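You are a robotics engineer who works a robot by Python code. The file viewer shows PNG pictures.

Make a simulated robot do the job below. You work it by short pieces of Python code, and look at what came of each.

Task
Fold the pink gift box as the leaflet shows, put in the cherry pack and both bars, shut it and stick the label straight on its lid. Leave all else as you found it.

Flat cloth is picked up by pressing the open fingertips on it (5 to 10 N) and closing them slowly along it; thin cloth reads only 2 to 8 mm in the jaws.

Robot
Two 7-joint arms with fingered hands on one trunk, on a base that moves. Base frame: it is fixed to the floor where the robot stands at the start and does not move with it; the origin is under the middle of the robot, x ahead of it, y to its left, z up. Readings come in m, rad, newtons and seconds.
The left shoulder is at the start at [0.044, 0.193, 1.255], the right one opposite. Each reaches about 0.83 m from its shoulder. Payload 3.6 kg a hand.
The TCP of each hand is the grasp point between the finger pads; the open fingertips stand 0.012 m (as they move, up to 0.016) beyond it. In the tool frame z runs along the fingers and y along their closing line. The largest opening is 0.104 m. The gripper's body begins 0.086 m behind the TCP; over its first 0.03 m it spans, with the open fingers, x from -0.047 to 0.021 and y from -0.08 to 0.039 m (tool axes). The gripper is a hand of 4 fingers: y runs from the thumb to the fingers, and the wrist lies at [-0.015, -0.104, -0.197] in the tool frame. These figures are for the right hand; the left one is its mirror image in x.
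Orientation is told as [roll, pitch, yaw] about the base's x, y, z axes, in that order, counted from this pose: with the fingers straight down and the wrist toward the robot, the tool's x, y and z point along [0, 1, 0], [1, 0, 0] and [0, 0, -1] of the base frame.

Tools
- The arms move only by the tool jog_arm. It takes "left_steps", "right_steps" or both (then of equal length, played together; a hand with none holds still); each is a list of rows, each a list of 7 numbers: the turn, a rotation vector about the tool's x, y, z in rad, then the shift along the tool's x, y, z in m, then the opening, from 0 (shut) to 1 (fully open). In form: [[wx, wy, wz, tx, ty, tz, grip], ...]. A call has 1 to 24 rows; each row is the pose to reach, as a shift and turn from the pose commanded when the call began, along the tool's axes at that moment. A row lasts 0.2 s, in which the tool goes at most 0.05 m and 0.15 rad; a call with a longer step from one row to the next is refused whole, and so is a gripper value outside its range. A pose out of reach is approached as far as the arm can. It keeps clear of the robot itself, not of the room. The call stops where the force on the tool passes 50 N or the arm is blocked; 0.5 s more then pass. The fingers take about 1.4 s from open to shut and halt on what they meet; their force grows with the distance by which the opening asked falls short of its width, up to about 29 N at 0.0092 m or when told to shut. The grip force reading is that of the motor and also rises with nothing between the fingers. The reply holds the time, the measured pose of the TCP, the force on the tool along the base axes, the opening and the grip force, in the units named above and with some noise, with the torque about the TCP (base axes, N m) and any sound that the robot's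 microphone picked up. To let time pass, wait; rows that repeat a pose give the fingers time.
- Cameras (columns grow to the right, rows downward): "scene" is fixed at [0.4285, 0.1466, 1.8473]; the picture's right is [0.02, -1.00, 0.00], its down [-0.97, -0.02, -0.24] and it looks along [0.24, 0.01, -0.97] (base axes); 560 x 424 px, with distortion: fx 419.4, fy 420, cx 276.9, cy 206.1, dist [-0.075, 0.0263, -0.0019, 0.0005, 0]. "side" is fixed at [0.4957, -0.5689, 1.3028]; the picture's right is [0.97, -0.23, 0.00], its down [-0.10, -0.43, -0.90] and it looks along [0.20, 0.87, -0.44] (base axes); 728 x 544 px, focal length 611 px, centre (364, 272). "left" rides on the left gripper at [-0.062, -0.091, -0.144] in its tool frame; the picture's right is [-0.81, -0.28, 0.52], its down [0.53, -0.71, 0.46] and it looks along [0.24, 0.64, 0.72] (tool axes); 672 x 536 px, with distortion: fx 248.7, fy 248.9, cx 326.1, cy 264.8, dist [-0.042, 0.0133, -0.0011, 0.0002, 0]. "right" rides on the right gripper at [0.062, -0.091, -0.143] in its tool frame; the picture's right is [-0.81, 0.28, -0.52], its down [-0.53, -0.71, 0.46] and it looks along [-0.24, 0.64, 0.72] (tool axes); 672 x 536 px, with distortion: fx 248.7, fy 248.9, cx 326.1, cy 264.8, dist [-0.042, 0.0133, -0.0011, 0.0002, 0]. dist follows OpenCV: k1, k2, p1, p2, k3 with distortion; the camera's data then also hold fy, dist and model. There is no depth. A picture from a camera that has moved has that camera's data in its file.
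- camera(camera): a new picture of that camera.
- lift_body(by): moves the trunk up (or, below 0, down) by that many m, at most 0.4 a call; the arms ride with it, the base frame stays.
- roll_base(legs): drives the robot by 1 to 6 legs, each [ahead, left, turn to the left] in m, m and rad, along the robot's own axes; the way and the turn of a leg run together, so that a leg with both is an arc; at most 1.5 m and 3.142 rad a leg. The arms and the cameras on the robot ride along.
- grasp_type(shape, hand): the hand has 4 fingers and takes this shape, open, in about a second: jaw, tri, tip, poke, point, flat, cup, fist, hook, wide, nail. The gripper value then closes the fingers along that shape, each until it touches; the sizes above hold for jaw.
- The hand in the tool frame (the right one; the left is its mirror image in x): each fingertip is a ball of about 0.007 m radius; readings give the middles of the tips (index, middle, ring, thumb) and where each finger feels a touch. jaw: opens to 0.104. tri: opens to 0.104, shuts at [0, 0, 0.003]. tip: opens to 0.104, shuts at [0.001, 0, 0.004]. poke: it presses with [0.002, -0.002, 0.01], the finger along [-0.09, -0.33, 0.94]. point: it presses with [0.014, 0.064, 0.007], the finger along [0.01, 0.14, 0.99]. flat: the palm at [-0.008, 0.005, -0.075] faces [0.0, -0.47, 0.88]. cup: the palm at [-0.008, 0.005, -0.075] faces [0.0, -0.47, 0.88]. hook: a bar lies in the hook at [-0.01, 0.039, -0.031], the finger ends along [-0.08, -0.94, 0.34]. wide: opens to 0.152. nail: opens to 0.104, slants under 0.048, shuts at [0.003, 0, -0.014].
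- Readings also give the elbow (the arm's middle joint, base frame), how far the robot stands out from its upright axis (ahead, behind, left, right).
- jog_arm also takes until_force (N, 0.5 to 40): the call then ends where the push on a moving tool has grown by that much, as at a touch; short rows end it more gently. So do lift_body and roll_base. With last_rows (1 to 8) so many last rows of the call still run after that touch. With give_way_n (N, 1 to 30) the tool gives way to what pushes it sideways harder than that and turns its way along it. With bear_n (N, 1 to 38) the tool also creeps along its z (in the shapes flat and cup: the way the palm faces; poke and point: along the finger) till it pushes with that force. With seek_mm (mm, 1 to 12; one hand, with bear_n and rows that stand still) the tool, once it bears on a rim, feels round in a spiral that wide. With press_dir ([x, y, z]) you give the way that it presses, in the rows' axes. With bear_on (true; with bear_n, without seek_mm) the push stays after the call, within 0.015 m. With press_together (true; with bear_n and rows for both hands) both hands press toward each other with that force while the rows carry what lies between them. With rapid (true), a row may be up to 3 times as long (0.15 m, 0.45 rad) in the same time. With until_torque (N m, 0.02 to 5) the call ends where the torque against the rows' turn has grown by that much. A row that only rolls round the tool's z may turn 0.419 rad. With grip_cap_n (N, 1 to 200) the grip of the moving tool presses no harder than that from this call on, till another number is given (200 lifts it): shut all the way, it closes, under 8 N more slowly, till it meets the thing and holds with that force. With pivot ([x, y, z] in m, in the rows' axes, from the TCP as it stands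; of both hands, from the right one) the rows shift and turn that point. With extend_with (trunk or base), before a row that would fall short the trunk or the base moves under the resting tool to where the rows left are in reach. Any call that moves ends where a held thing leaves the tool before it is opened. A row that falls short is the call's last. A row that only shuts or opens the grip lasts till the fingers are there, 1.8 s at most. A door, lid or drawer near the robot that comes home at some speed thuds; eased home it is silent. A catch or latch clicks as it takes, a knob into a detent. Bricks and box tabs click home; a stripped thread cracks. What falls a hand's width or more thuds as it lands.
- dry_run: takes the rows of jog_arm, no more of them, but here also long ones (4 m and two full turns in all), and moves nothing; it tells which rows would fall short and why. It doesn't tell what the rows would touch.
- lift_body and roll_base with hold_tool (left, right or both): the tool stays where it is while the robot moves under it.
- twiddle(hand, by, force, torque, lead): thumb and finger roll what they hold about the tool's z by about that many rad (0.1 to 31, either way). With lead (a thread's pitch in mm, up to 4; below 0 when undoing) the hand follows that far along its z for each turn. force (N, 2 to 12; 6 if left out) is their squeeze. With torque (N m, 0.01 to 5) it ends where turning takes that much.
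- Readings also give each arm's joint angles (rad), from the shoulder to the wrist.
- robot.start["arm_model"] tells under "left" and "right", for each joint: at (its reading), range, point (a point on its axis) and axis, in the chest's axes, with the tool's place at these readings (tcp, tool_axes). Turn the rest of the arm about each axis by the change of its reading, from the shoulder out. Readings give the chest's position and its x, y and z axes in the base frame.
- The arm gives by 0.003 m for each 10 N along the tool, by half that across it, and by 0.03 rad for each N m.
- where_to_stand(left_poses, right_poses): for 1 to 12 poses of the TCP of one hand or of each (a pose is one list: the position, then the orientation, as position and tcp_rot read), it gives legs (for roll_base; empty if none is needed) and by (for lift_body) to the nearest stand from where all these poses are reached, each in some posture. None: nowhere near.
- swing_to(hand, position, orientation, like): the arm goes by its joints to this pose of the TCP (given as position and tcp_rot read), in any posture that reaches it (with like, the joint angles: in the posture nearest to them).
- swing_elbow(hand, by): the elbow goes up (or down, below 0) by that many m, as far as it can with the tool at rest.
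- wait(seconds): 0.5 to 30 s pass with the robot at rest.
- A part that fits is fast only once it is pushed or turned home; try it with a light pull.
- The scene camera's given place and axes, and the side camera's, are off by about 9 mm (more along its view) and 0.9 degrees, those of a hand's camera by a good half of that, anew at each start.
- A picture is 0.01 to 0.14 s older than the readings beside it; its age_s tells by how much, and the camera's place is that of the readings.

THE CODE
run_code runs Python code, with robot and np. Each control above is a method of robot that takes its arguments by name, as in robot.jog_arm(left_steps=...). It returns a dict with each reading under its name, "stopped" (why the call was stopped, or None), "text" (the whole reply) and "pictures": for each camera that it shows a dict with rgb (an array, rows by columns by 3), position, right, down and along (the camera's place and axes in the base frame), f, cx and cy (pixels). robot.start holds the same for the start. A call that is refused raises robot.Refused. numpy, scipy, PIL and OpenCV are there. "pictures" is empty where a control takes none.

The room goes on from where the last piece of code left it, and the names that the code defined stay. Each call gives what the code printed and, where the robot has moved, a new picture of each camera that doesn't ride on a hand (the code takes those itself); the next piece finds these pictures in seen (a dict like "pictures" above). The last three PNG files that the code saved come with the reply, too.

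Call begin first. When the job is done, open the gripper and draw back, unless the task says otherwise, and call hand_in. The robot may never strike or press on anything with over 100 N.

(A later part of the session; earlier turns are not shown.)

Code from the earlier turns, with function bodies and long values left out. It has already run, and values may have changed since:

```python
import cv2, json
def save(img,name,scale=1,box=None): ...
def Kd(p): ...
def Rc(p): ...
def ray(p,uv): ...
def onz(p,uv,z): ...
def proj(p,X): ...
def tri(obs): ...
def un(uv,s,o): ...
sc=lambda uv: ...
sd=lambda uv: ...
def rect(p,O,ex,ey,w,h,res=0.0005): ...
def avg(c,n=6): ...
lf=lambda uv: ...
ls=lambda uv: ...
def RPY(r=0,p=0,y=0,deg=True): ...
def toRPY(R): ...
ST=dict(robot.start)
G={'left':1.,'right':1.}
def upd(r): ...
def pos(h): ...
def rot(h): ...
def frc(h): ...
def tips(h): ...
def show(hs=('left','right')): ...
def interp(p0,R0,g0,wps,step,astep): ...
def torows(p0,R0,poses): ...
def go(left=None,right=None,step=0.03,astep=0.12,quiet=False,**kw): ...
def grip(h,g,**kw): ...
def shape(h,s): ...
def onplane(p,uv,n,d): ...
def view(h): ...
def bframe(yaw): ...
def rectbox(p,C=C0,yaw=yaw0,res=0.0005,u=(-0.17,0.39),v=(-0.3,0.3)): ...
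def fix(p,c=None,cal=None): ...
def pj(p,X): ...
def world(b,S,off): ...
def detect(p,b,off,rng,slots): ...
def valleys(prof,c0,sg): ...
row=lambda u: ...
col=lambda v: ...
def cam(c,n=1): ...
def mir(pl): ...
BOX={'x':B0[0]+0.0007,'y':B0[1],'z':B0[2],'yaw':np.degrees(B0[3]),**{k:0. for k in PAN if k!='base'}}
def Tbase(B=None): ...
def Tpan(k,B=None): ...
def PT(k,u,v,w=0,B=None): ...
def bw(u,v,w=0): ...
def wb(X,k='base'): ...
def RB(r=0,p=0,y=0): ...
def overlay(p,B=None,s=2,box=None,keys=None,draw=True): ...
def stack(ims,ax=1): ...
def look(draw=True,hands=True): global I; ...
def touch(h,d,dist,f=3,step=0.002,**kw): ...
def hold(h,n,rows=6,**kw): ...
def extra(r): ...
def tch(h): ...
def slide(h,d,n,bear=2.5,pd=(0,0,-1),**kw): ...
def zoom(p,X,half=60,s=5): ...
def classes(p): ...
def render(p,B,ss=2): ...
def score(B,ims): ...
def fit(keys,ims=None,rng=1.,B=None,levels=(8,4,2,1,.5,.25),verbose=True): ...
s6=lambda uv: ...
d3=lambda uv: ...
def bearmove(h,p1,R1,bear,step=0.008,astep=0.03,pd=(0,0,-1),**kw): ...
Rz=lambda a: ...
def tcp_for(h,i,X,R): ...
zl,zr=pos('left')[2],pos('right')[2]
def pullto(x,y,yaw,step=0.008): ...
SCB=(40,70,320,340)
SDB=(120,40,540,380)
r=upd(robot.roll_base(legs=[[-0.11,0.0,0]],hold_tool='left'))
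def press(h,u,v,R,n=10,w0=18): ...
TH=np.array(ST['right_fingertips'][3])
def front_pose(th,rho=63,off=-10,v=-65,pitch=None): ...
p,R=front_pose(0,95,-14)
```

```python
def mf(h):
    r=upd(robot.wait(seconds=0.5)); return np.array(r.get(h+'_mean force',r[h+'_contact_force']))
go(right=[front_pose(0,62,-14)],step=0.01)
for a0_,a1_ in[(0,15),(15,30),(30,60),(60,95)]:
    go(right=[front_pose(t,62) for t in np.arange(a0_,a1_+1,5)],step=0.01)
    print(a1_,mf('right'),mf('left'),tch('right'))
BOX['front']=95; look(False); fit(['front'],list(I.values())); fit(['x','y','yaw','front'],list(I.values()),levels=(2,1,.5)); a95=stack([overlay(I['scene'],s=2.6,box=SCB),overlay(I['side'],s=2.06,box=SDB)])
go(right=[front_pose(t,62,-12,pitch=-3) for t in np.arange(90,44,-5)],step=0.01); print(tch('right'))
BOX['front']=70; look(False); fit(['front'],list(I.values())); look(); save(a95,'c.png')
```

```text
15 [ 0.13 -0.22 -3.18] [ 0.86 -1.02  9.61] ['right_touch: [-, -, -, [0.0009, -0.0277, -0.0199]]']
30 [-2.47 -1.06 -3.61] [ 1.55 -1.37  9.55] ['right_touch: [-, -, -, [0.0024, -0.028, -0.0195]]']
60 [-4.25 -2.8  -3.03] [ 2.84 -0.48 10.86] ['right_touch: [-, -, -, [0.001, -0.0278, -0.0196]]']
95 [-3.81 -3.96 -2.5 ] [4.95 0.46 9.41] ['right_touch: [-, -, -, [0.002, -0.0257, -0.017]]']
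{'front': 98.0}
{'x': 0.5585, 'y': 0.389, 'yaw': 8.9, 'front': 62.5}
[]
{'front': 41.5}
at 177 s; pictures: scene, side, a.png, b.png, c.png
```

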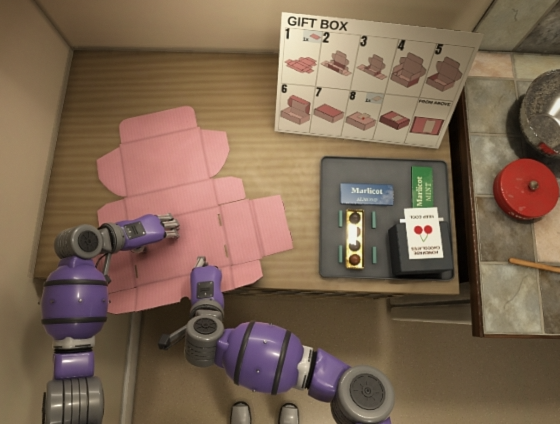

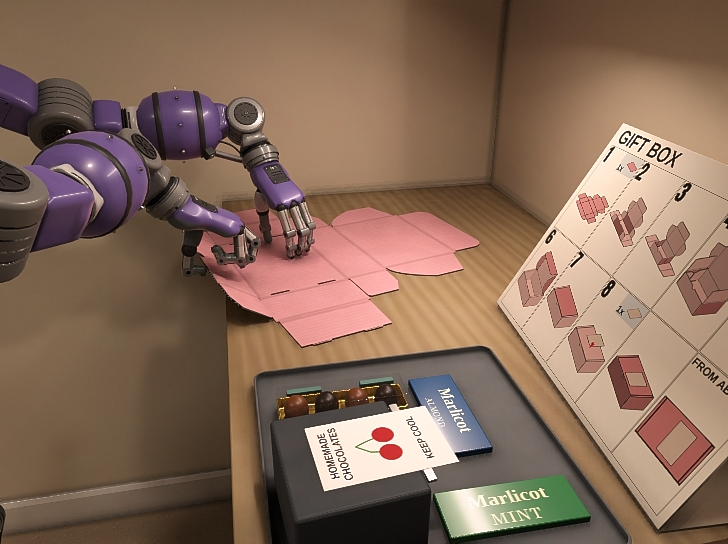

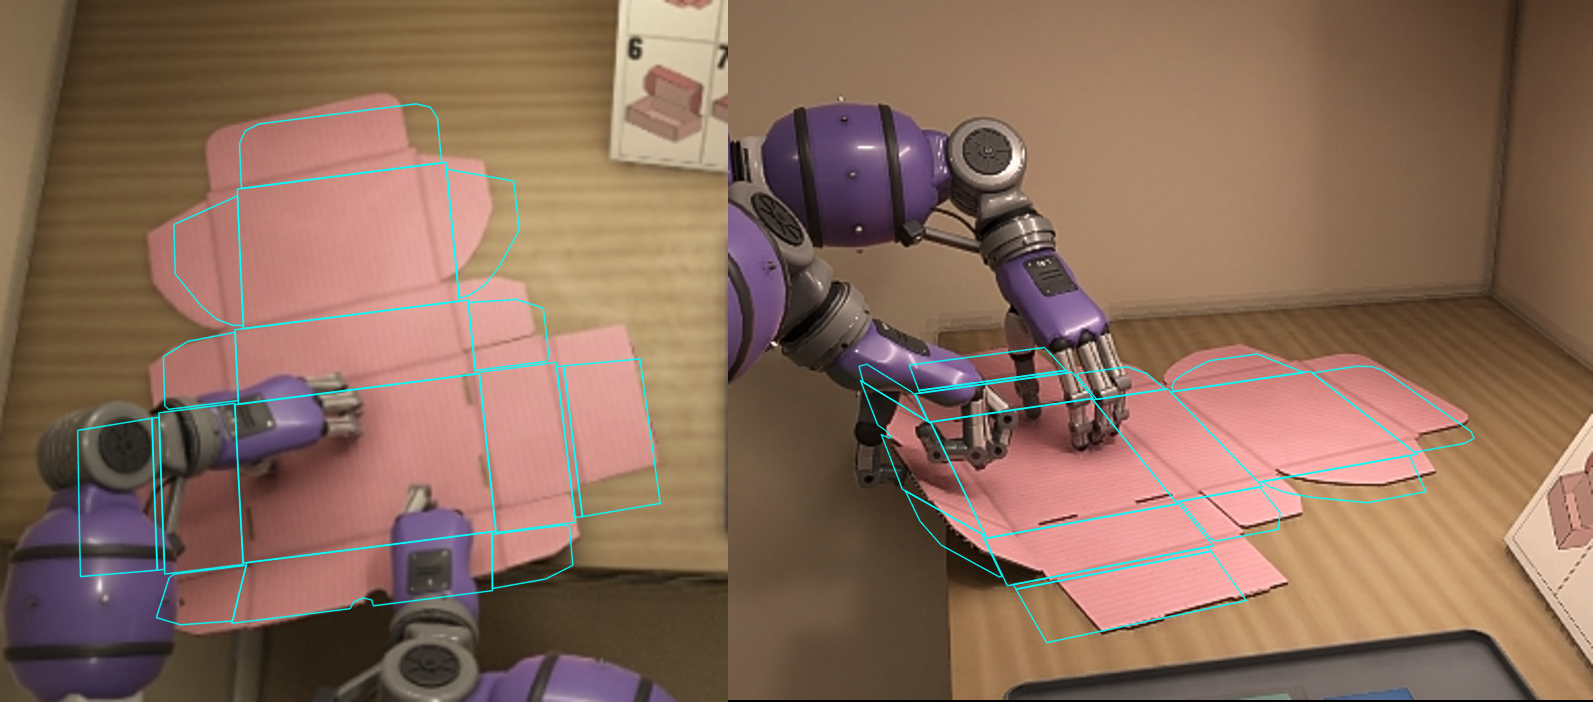

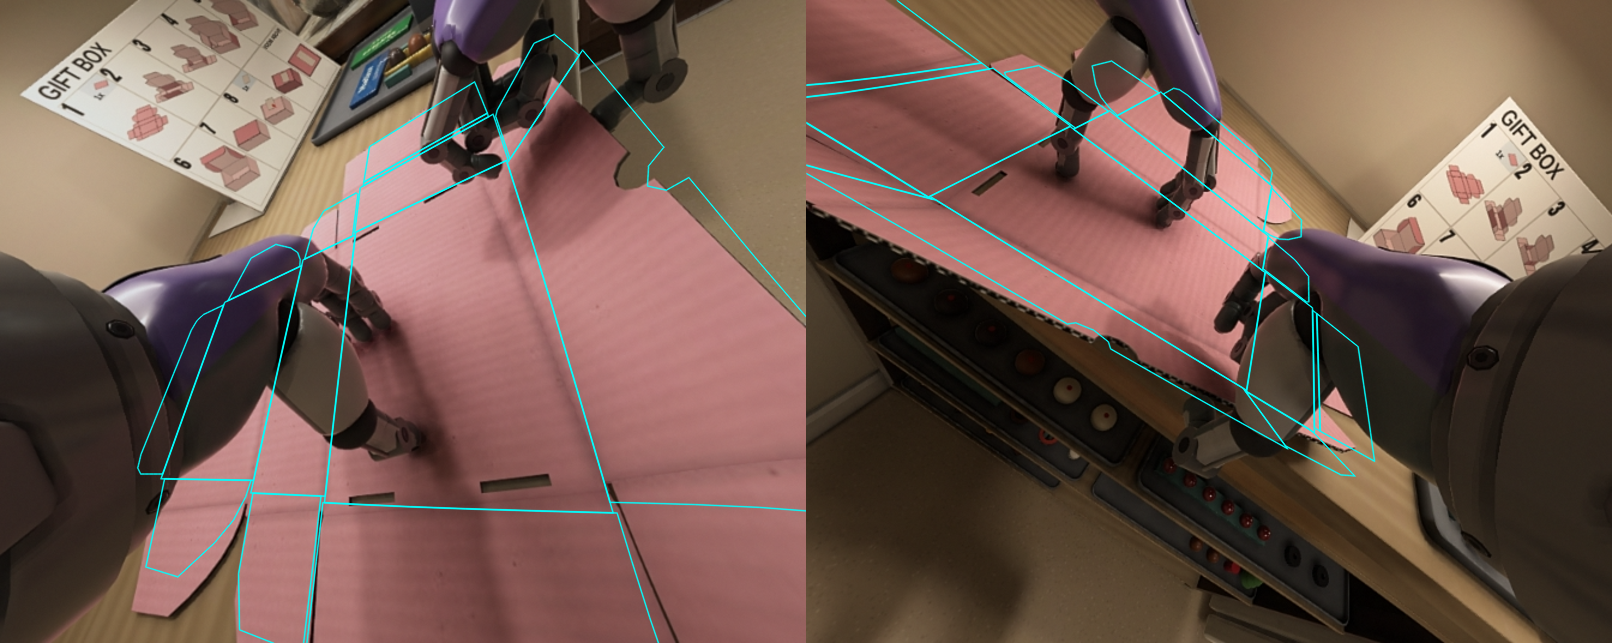

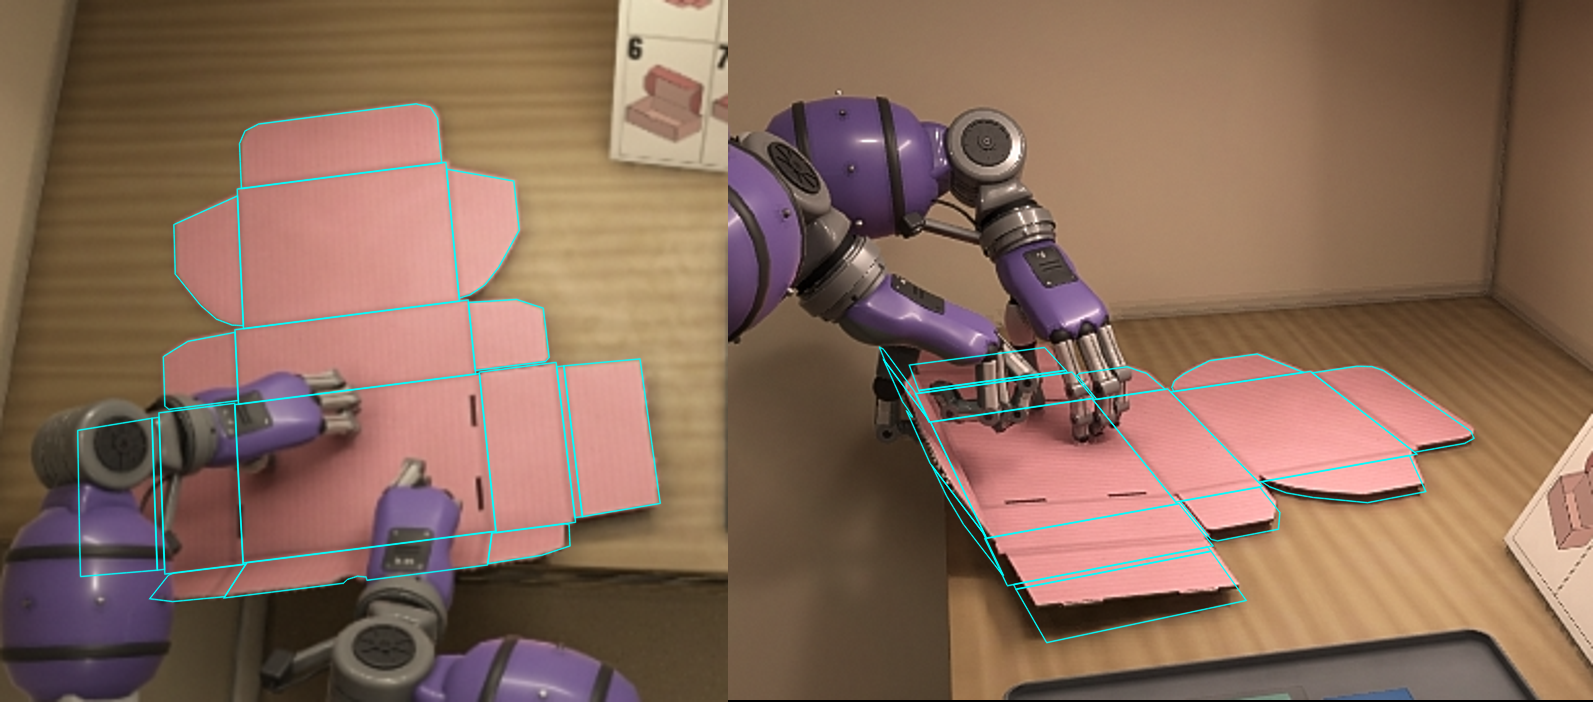

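```python
go(right=[(pos('right')+[-0.03,-0.005,0.0],None),(pos('right')+[-0.05,-0.02,0.06],None)],step=0.02)
look(False); BOX['yaw']=14; fit(['x','y','yaw','front'],list(I.values())); fit(['feL','feR'],list(I.values()),levels=(2,1)); look()
```

```text
{'x': 0.5685, 'y': 0.393, 'yaw': 14.4, 'front': 33.5}
{'feL': 0.0, 'feR': 0.0}
at 179 s; pictures: scene, side, a.png, b.png
```

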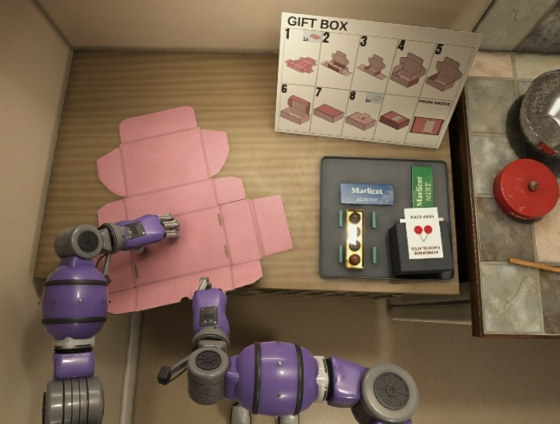

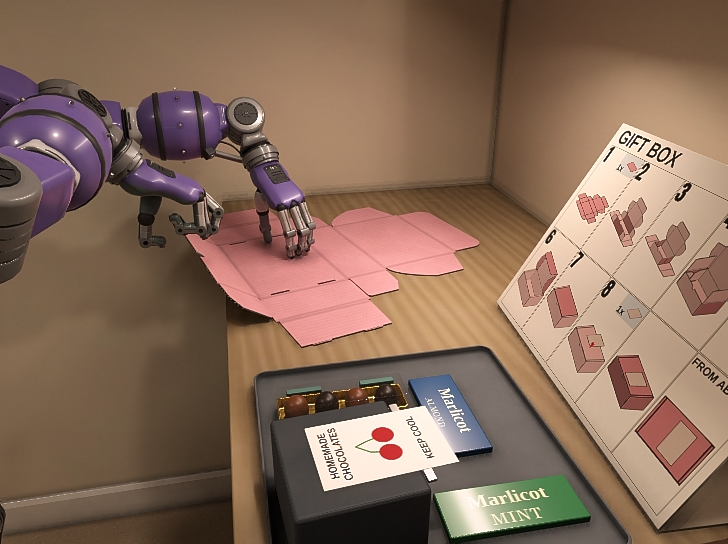

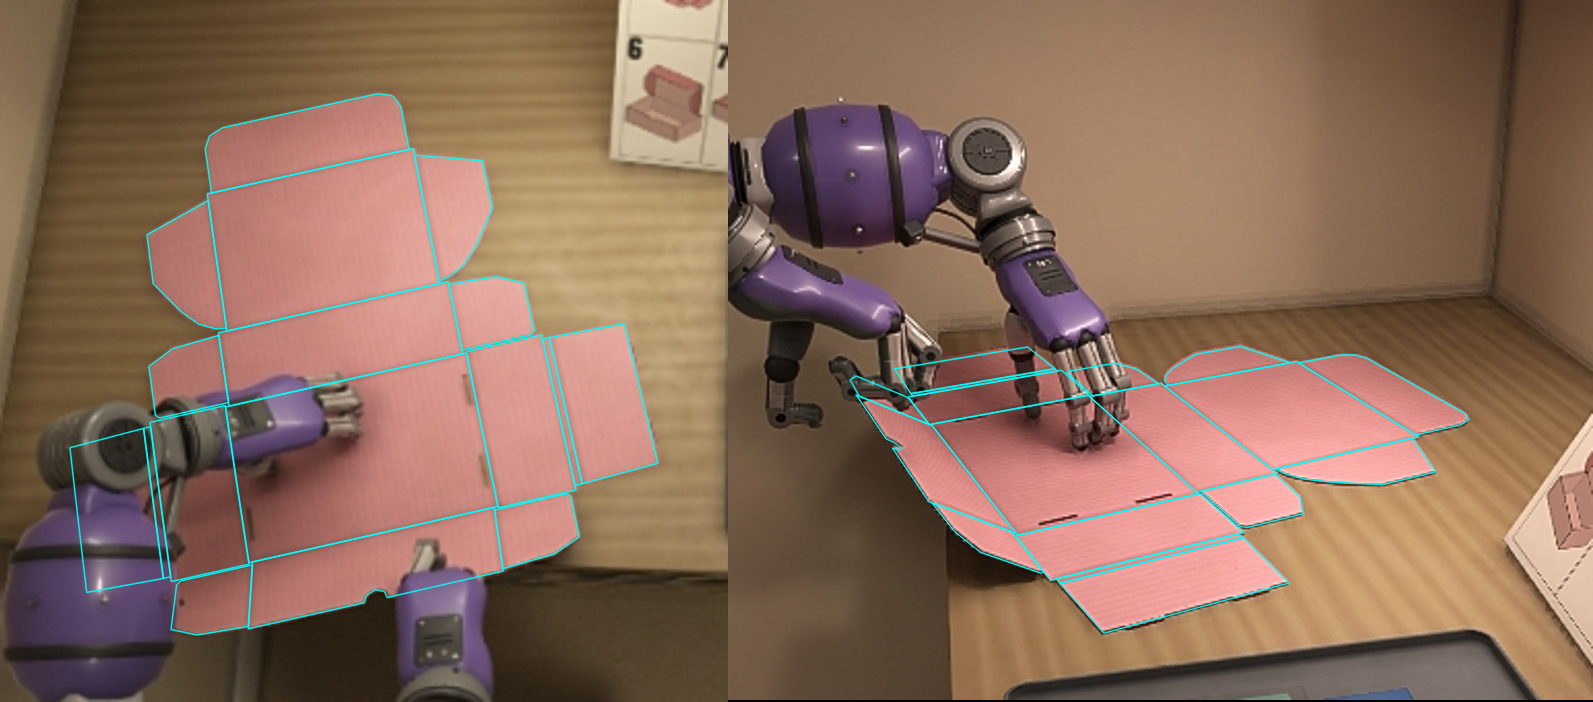

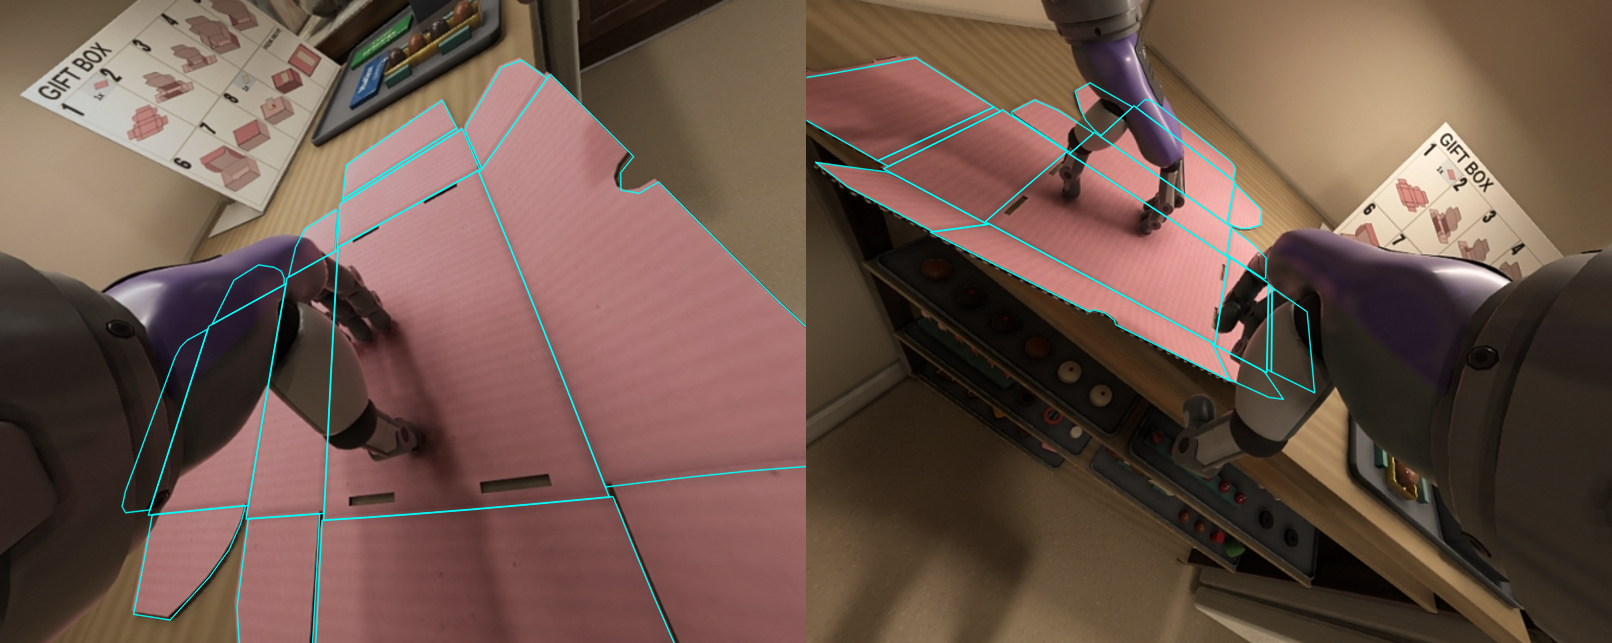

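```python
go(right=[([0.42,0.2,1.05],RPY(0,0,0)),([0.52,-0.03,1.17],RPY(-14,0,0))],step=0.04); show('right')
def profile(lbl):
    p=cam('side'); R=rot('right'); O=pos('right')+R@np.array([0,-0.13,-0.2])
    im=rect(p,O,R[:,1],R[:,2],0.24,0.23,0.0005).copy()
    for y in range(-120,101,20): x=int((y+130)*2); cv2.line(im,(x,0),(x,460),(0,255,255) if y==0 else (90,120,120),1); cv2.putText(im,str(y),(x-10,455),0,.33,(255,255,255))
    for z in range(-180,21,20): x=int((z+200)*2); cv2.line(im,(0,x),(480,x),(0,255,255) if z==0 else (90,120,120),1); cv2.putText(im,str(z),(0,x-2),0,.33,(255,255,255))
    cv2.putText(im,lbl,(330,20),0,.6,(255,255,0),2); SH[lbl]=np.array(ST['right_fingertips']); return im
SH={}; ims=[]
for s,gs in[('jaw',[1,0.5,0.2,0]),('tip',[0.5,0]),('nail',[0.6,0.44]),('poke',[1]),('point',[1]),('hook',[1]),('fist',[1])]:
    shape('right',s)
    for g in gs:
        if g!=1: grip('right',g)
        ims.append(profile(f'{s} {g}'))
save(stack([stack(ims[:3]),stack(ims[3:6])],0),'a.png'); save(stack([stack(ims[6:9]),stack(ims[9:12])],0),'b.png')
for k in SH: print(k,(SH[k]*1000).round().astype(int).tolist())
```

```text
right p [ 0.5189 -0.0315  1.1687] rpy [-13.8  -0.2   0.5] F [-0.6 -0.7  0. ] w 0.046 gf 0.1 elb [0.2479, -0.2049, 1.2461]
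jaw 1 [[6, 58, 3], [-11, 54, 5], [-28, 51, 2], [0, -60, 2]]
jaw 0.5 [[6, 33, 5], [-11, 33, 4], [-26, 34, 0], [0, -34, 3]]
jaw 0.2 [[5, 16, 4], [-11, 18, 3], [-27, 18, 0], [0, -18, 3]]
jaw 0 [[7, 3, 4], [-10, 3, 3], [-27, 5, -1], [-1, 2, 1]]
tip 0.5 [[0, 33, 4], [-9, -4, -47], [-25, -8, -56], [0, -34, 2]]
tip 0 [[2, 3, 4], [-9, -4, -51], [-24, -7, -58], [0, -6, 3]]
nail 0.6 [[0, 37, -3], [-8, -4, -47], [-25, -7, -56], [0, -39, -4]]
nail 0.44 [[1, 28, -14], [-9, -4, -48], [-25, -7, -56], [2, -28, -14]]
poke 1 [[2, 4, 4], [-9, -4, -46], [-25, -8, -51], [10, 0, -38]]
point 1 [[14, 64, -1], [-10, -8, -56], [-25, -10, -58], [19, 34, -28]]
hook 1 [[8, 33, -16], [-10, 37, -11], [-28, 34, -15], [49, 49, -42]]
fist 1 [[6, -6, -54], [-9, -9, -52], [-25, -10, -59], [21, 20, -19]]
at 203 s; pictures: scene, side, a.png, b.png
```

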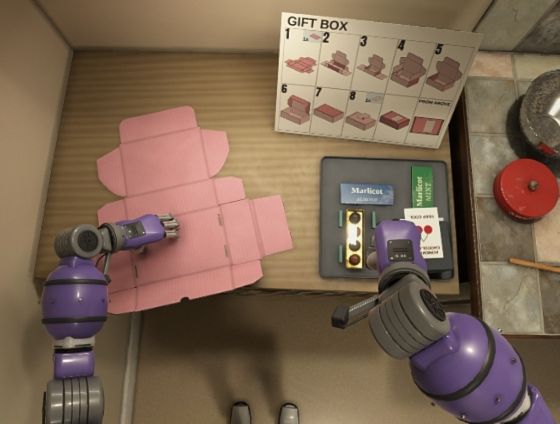

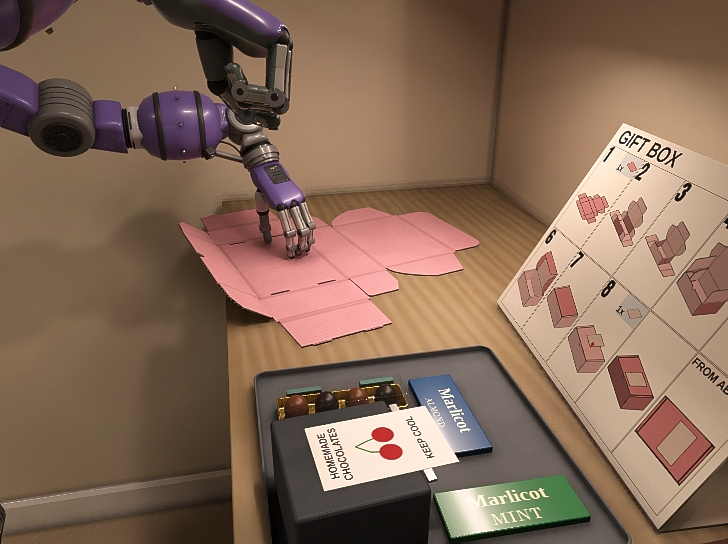

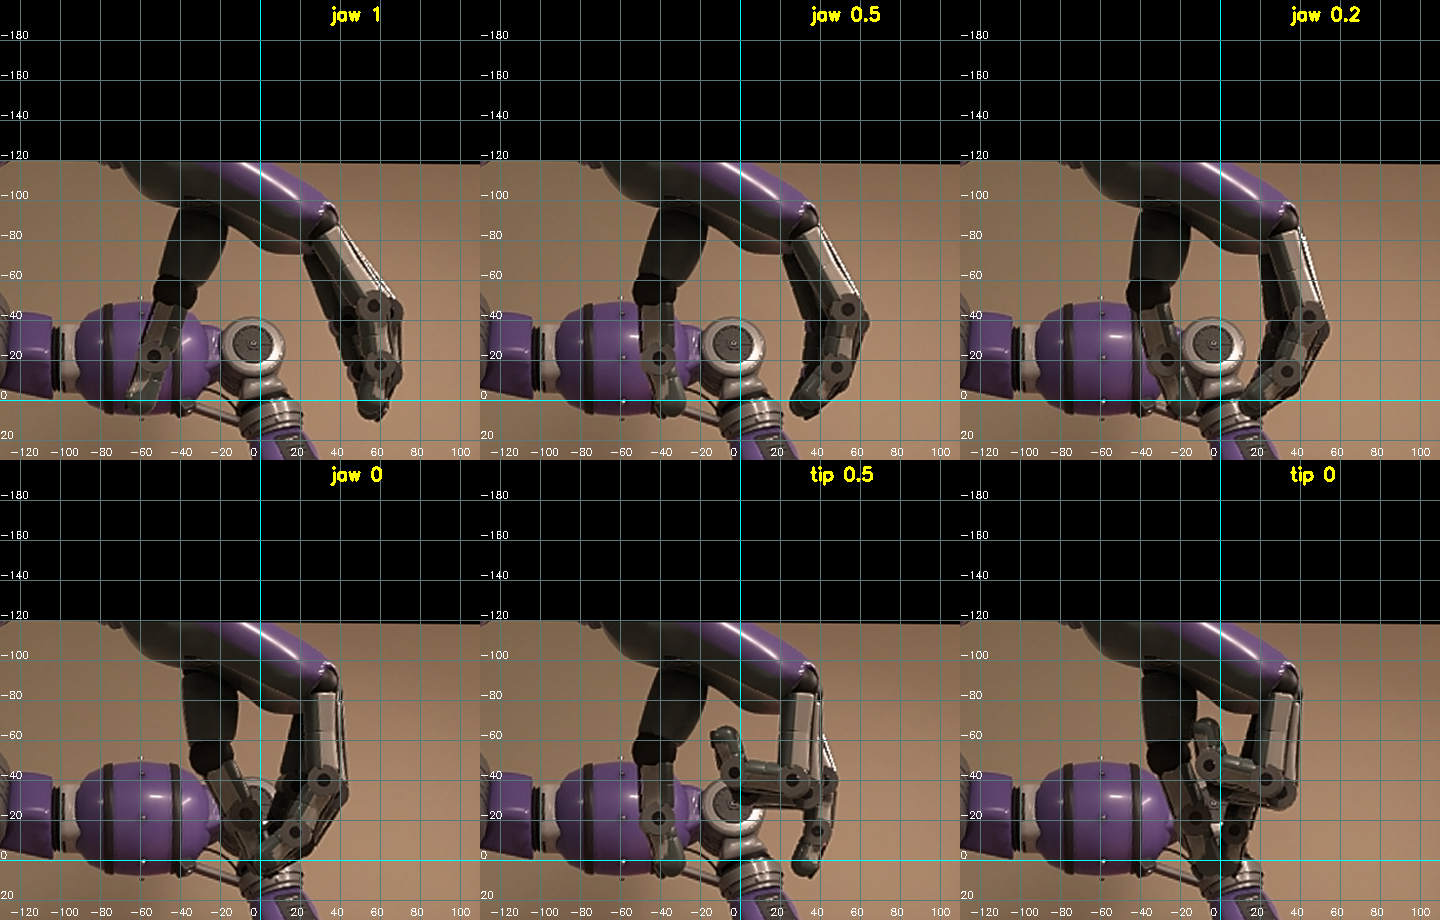

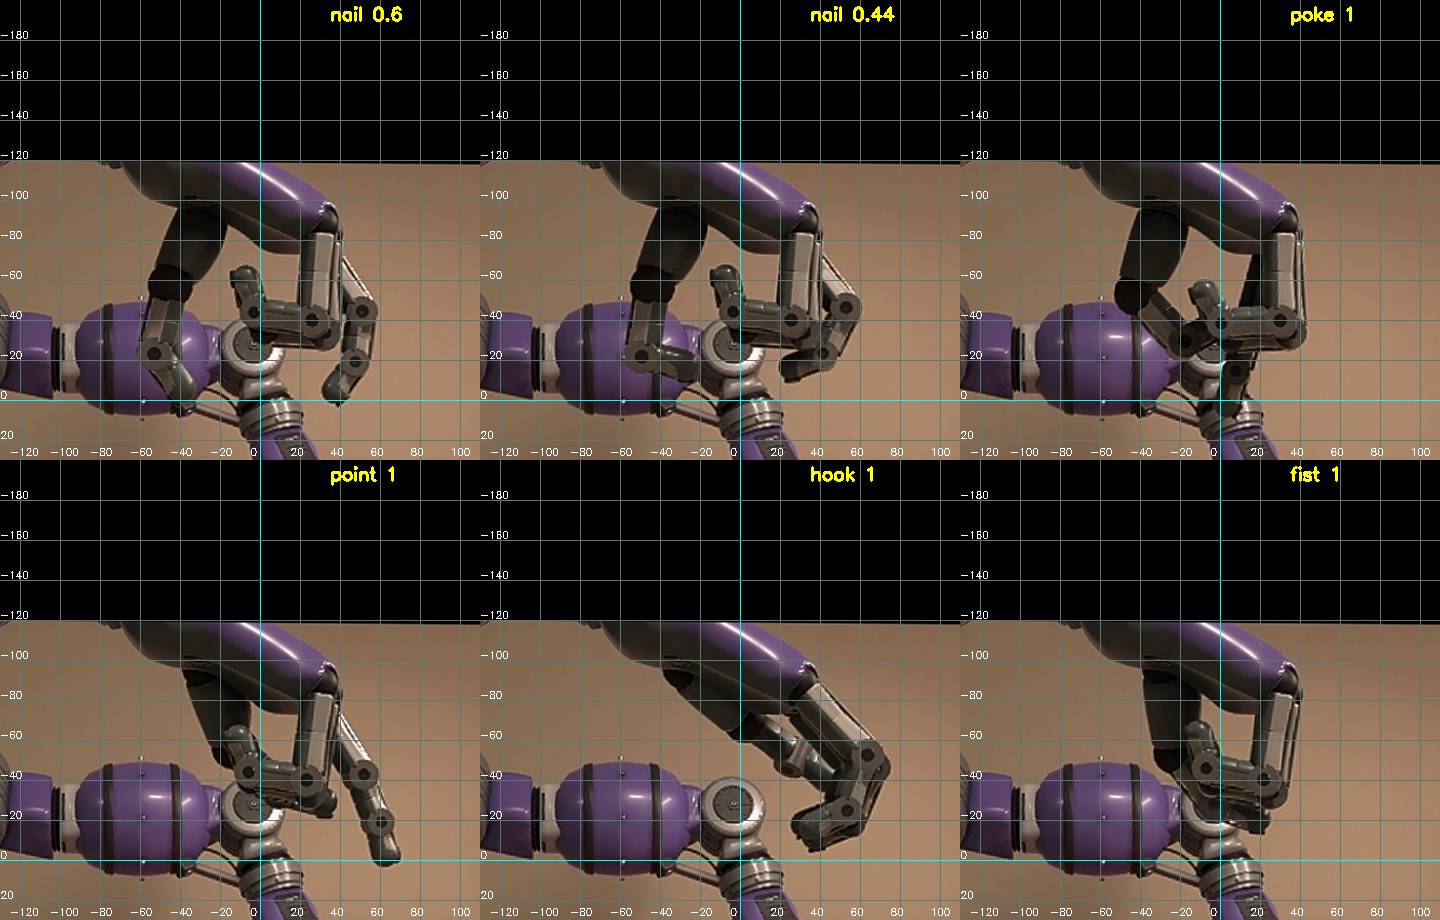

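```python
shape('right','point'); PTIP={'right':np.array([0.014,0.064,-0.001]),'left':np.array([-0.014,0.064,-0.001])}
go(left=[(pos('left')+[0,0,0.025],None)]); grip('left',1)
go(left=[(bw(12,22,35),RB(0,-0.7,-90))],step=0.02); press('left',12,22,RB(0,-0.7,-90),20); show('left')
def front_pose(th,rho=60,off=-10,v=-22,pitch=None):
    R=RB(0,np.interp(th,[30,70,135],[-55,-45,-25]) if pitch is None else pitch,10)
    return (PT('front',-74-rho,v,off,dict(BOX,front=th))-R@PTIP['right'],R)
p,R=front_pose(33,85,-22)
go(right=[([0.42,0.2,1.05],RPY(0,-10,10)),(p+[-0.02,0,0.07],R),(p,R)],step=0.04); show('right'); print(wb(tips('right')))
look()
```

```text
> ['left hand out of reach, approached as far as the arm can: row 1 (row 1: the arm is stretched; short by 0.0 m and 0.0 rad)']
left holds [10.2 21.   9.7] [0.6 1.1 2.4] ['left_touch: [-, [0.0081, 0.0619, 0.0105], -, -]']
left p [0.5731 0.4159 0.8736] rpy [  0.3  -0.6 -75.3] F [0.6 1.1 2.4] w 0.0977 gf 0.1 elb [0.2837, 0.459, 1.1475]
right p [0.3971 0.3051 0.839 ] rpy [ -0.5 -54.3  24.8] F [ 0.3  0.  -0.2] w 0.0001 gf 0.1 elb [0.2009, -0.0469, 1.0199]
[[-153.4356  -21.3109   26.6143]
 [-236.1346  -60.9048    3.178 ]
 [-239.4921  -75.8031    4.1564]
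 [-193.8109  -25.2967   15.9182]]
at 219 s; pictures: scene, side, a.png, b.png
```

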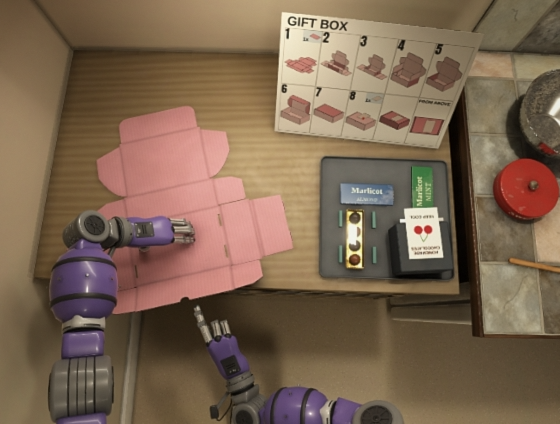

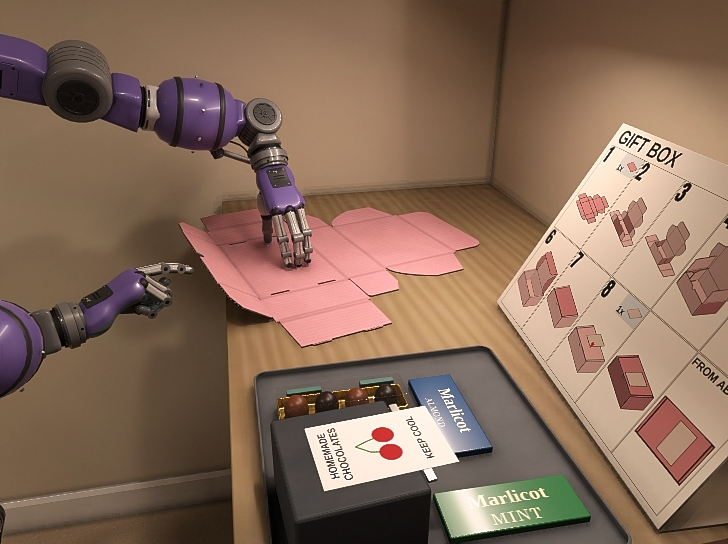

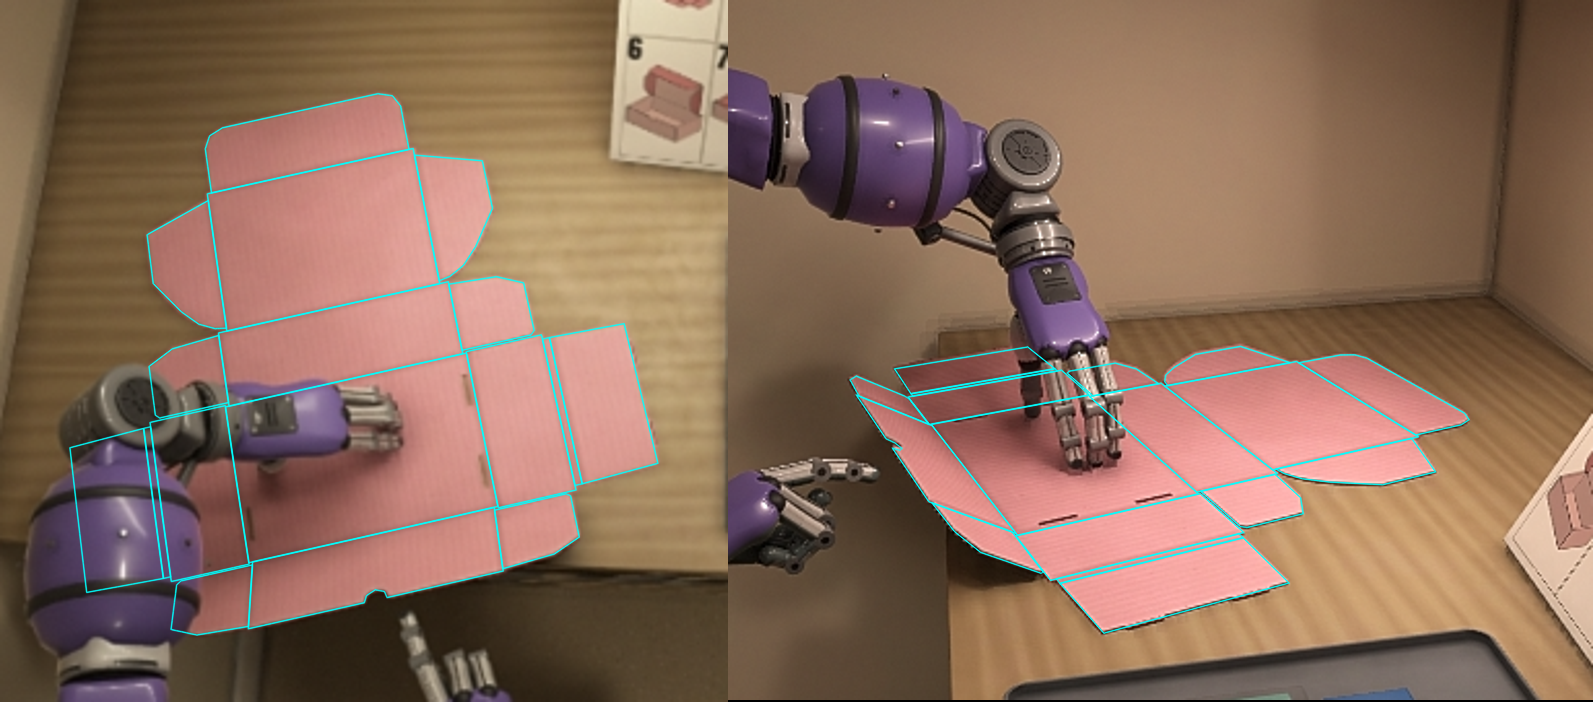

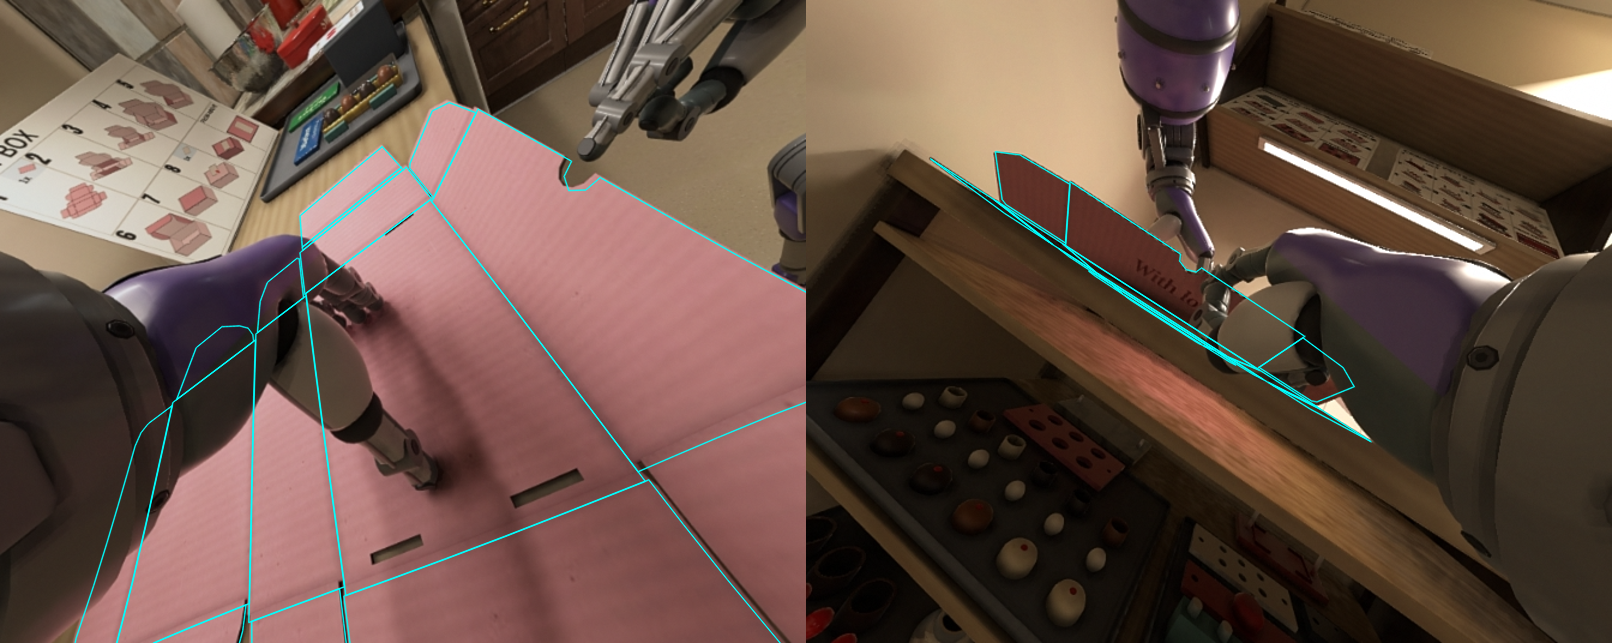

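```python
go(left=[(pos('left')+[0,0,0.006],None)])
r=upd(robot.roll_base(legs=[[0.045,0.03,0]],hold_tool='both')); print(r['stopped'],extra(r),ST['robot x, y, heading']); show()
press('left',12,22,RB(0,-1.2,-90),20,14); print(ST['left_torque'],ST['stands out'])
def dry(**W):
    a={}
    for h,w in W.items(): a[h+'_steps']=torows(pos(h),rot(h),[(np.array(x[0],float),x[1],G[h]) for x in w])
    print(robot.dry_run(**a)['text'][:900])
dry(right=[front_pose(t) for t in range(35,140,10)])
```

```text
None [] [0.007, 0.2197, 0.004]
left p [0.5724 0.4154 0.8778] rpy [  0.2  -0.2 -75.2] F [ 0.2 -1.   0.2] w 0.097 gf 0.1 elb [0.2681, 0.5262, 1.0692]
right p [0.3952 0.3037 0.8379] rpy [ -0.6 -54.1  24.8] F [ 1.3 -0.1 -0.1] w 0.0001 gf 0.1 elb [0.2344, -0.049, 1.0115]
  > []
left holds [12.4 23.7  7.7] [-4.3  5.7 21.3] ['left_touch: [-, [0.0091, 0.0617, 0.0118], -, [-0.0036, -0.0655, 0.0069]]']
[0.01, -0.01, -0.2] [0.623, 0.26, 0.399, 0.339]
every row is in reach
right fingertips at the last pose, as now bent (base frame): [[0.538, 0.362, 0.91], [0.469, 0.304, 0.932], [0.471, 0.288, 0.937], [0.5, 0.348, 0.921]]
at 228 s; pictures: scene, side
```

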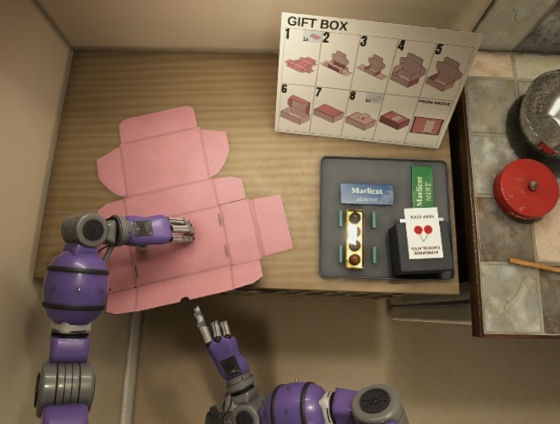

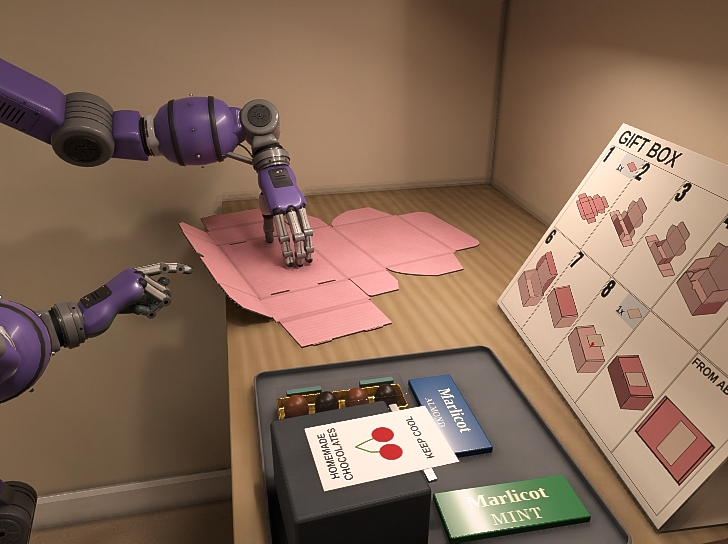

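```python
go(right=[front_pose(33,60,-16)],step=0.01)
for a0_,a1_ in[(33,50),(50,70),(70,90)]:
    go(right=[front_pose(t,60,-10) for t in np.linspace(a0_,a1_,5)],step=0.01)
    print(a1_,mf('right'),mf('left'),tch('right'),wb(tips('right')[0]).round(1),pos('left'))
BOX['front']=85; look(False); fit(['front','x','y','yaw'],list(I.values()),levels=(4,2,1,.5)); look()
```

```text
50 [-1.76 -0.28 -2.43] [-3.33  3.23 19.22] ['right_touch: [[0.0104, 0.0686, 0.0048], -, -, -]'] [-119.4  -19.2   39.5] [0.5768 0.4181 0.872 ]
70 [-3.49 -0.58 -3.18] [-1.99  2.41 18.97] ['right_touch: [[0.0095, 0.0681, 0.0055], -, -, -]'] [-106.7  -21.3   49.7] [0.5767 0.4172 0.8725]
90 [-2.65 -0.59 -0.8 ] [-0.78  0.78 19.01] ['right_touch: [[0.0098, 0.07, 0.0053], -, -, -]'] [-81.3 -22.5  59. ] [0.5756 0.4169 0.872 ]
{'front': 91.5, 'x': 0.569, 'y': 0.3925, 'yaw': 14.8}
at 242 s; pictures: scene, side, a.png, b.png
```

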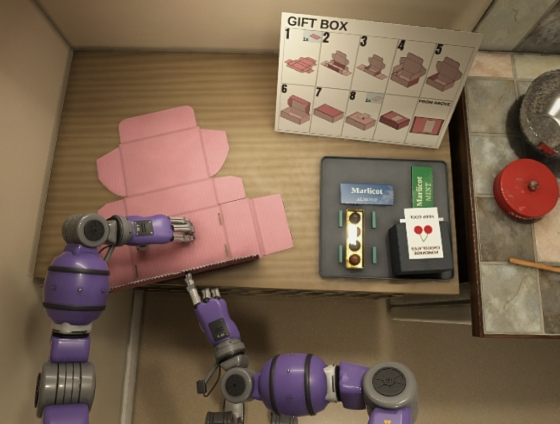

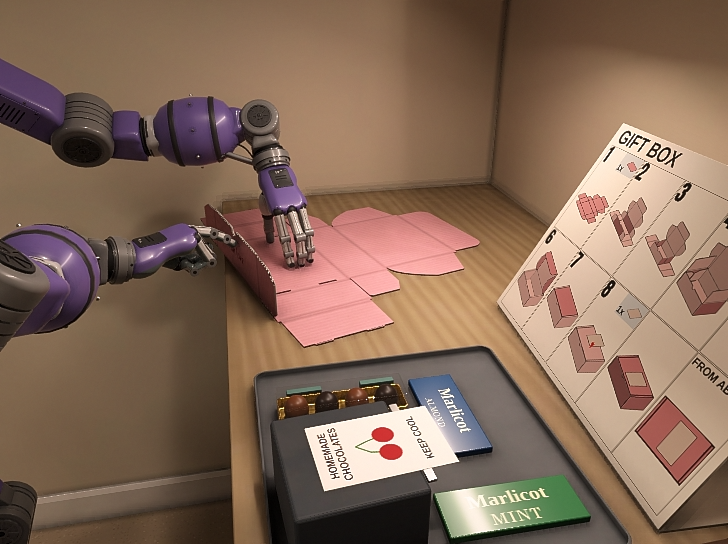

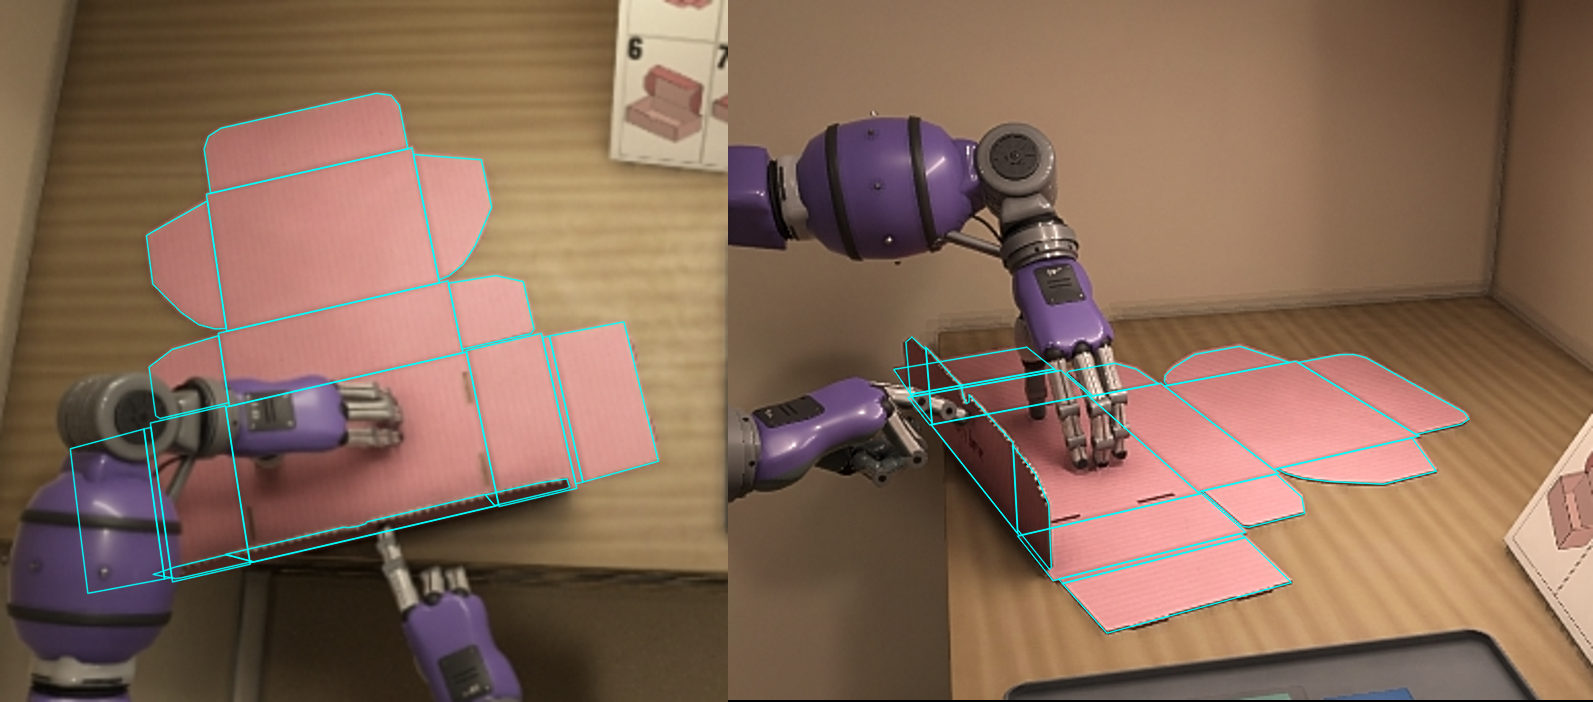

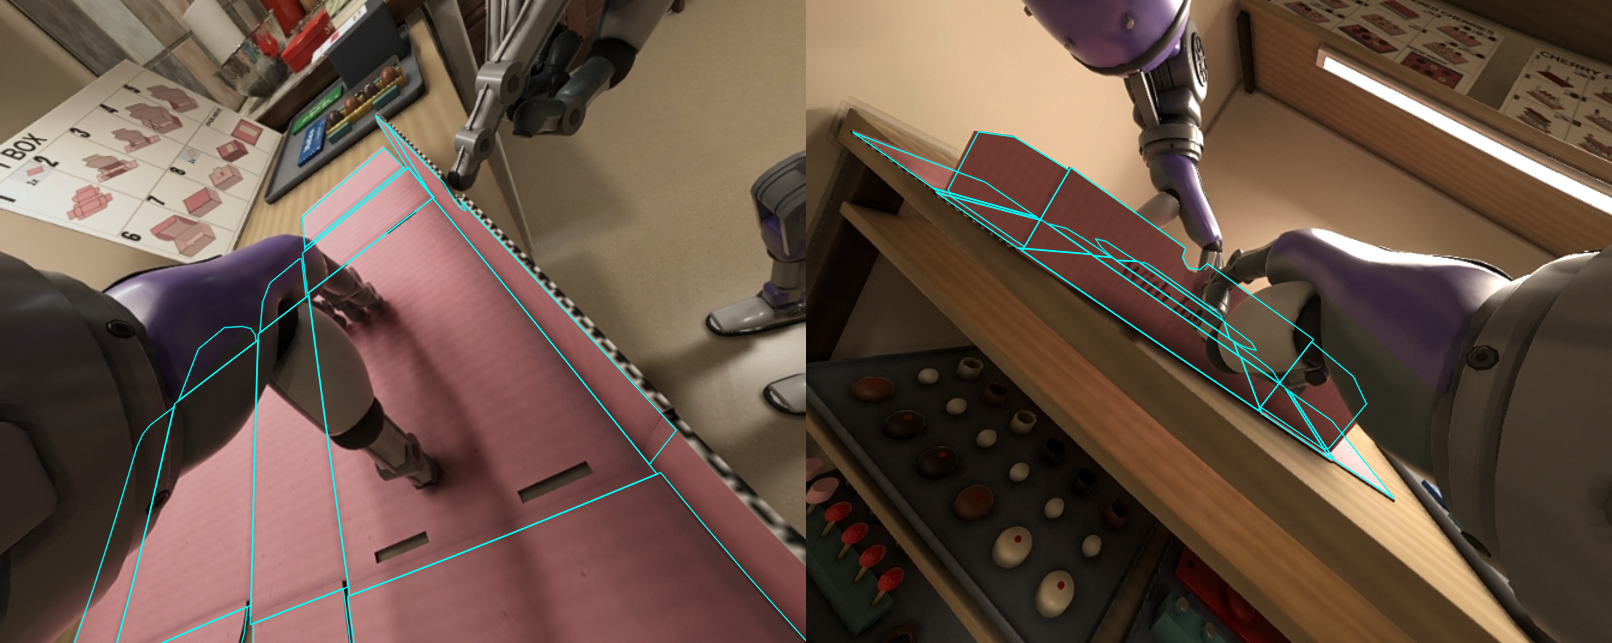

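```python
def AI(): return list(I.values())
def snap():
    global I
    I={c:cam(c) for c in ['scene','side','left','right']}
go(right=[front_pose(t,60,-10) for t in np.linspace(90,120,7)],step=0.01)
print(mf('right'),mf('left'),tch('right')); BOX['front']=120; snap(); fit(['front'],AI(),levels=(4,2,1,.5))
go(right=[front_pose(t,60,-12,pitch=-32) for t in np.linspace(115,60,8)],step=0.01); print(tch('right'))
BOX['front']=90; snap(); fit(['front'],AI(),levels=(4,2,1,.5)); 
robot.wait(seconds=5); snap(); fit(['front','x','y','yaw'],AI(),levels=(2,1,.5)); look()
```

```text
[-4.58 -0.22  0.53] [ 0.15  0.79 19.26] ['right_touch: [[0.0101, 0.0689, 0.0059], -, -, -]']
{'front': 119.0}
[]
{'front': 85.0}
{'front': 86.0, 'x': 0.569, 'y': 0.394, 'yaw': 14.8}
at 258 s; pictures: scene, side, a.png, b.png
```

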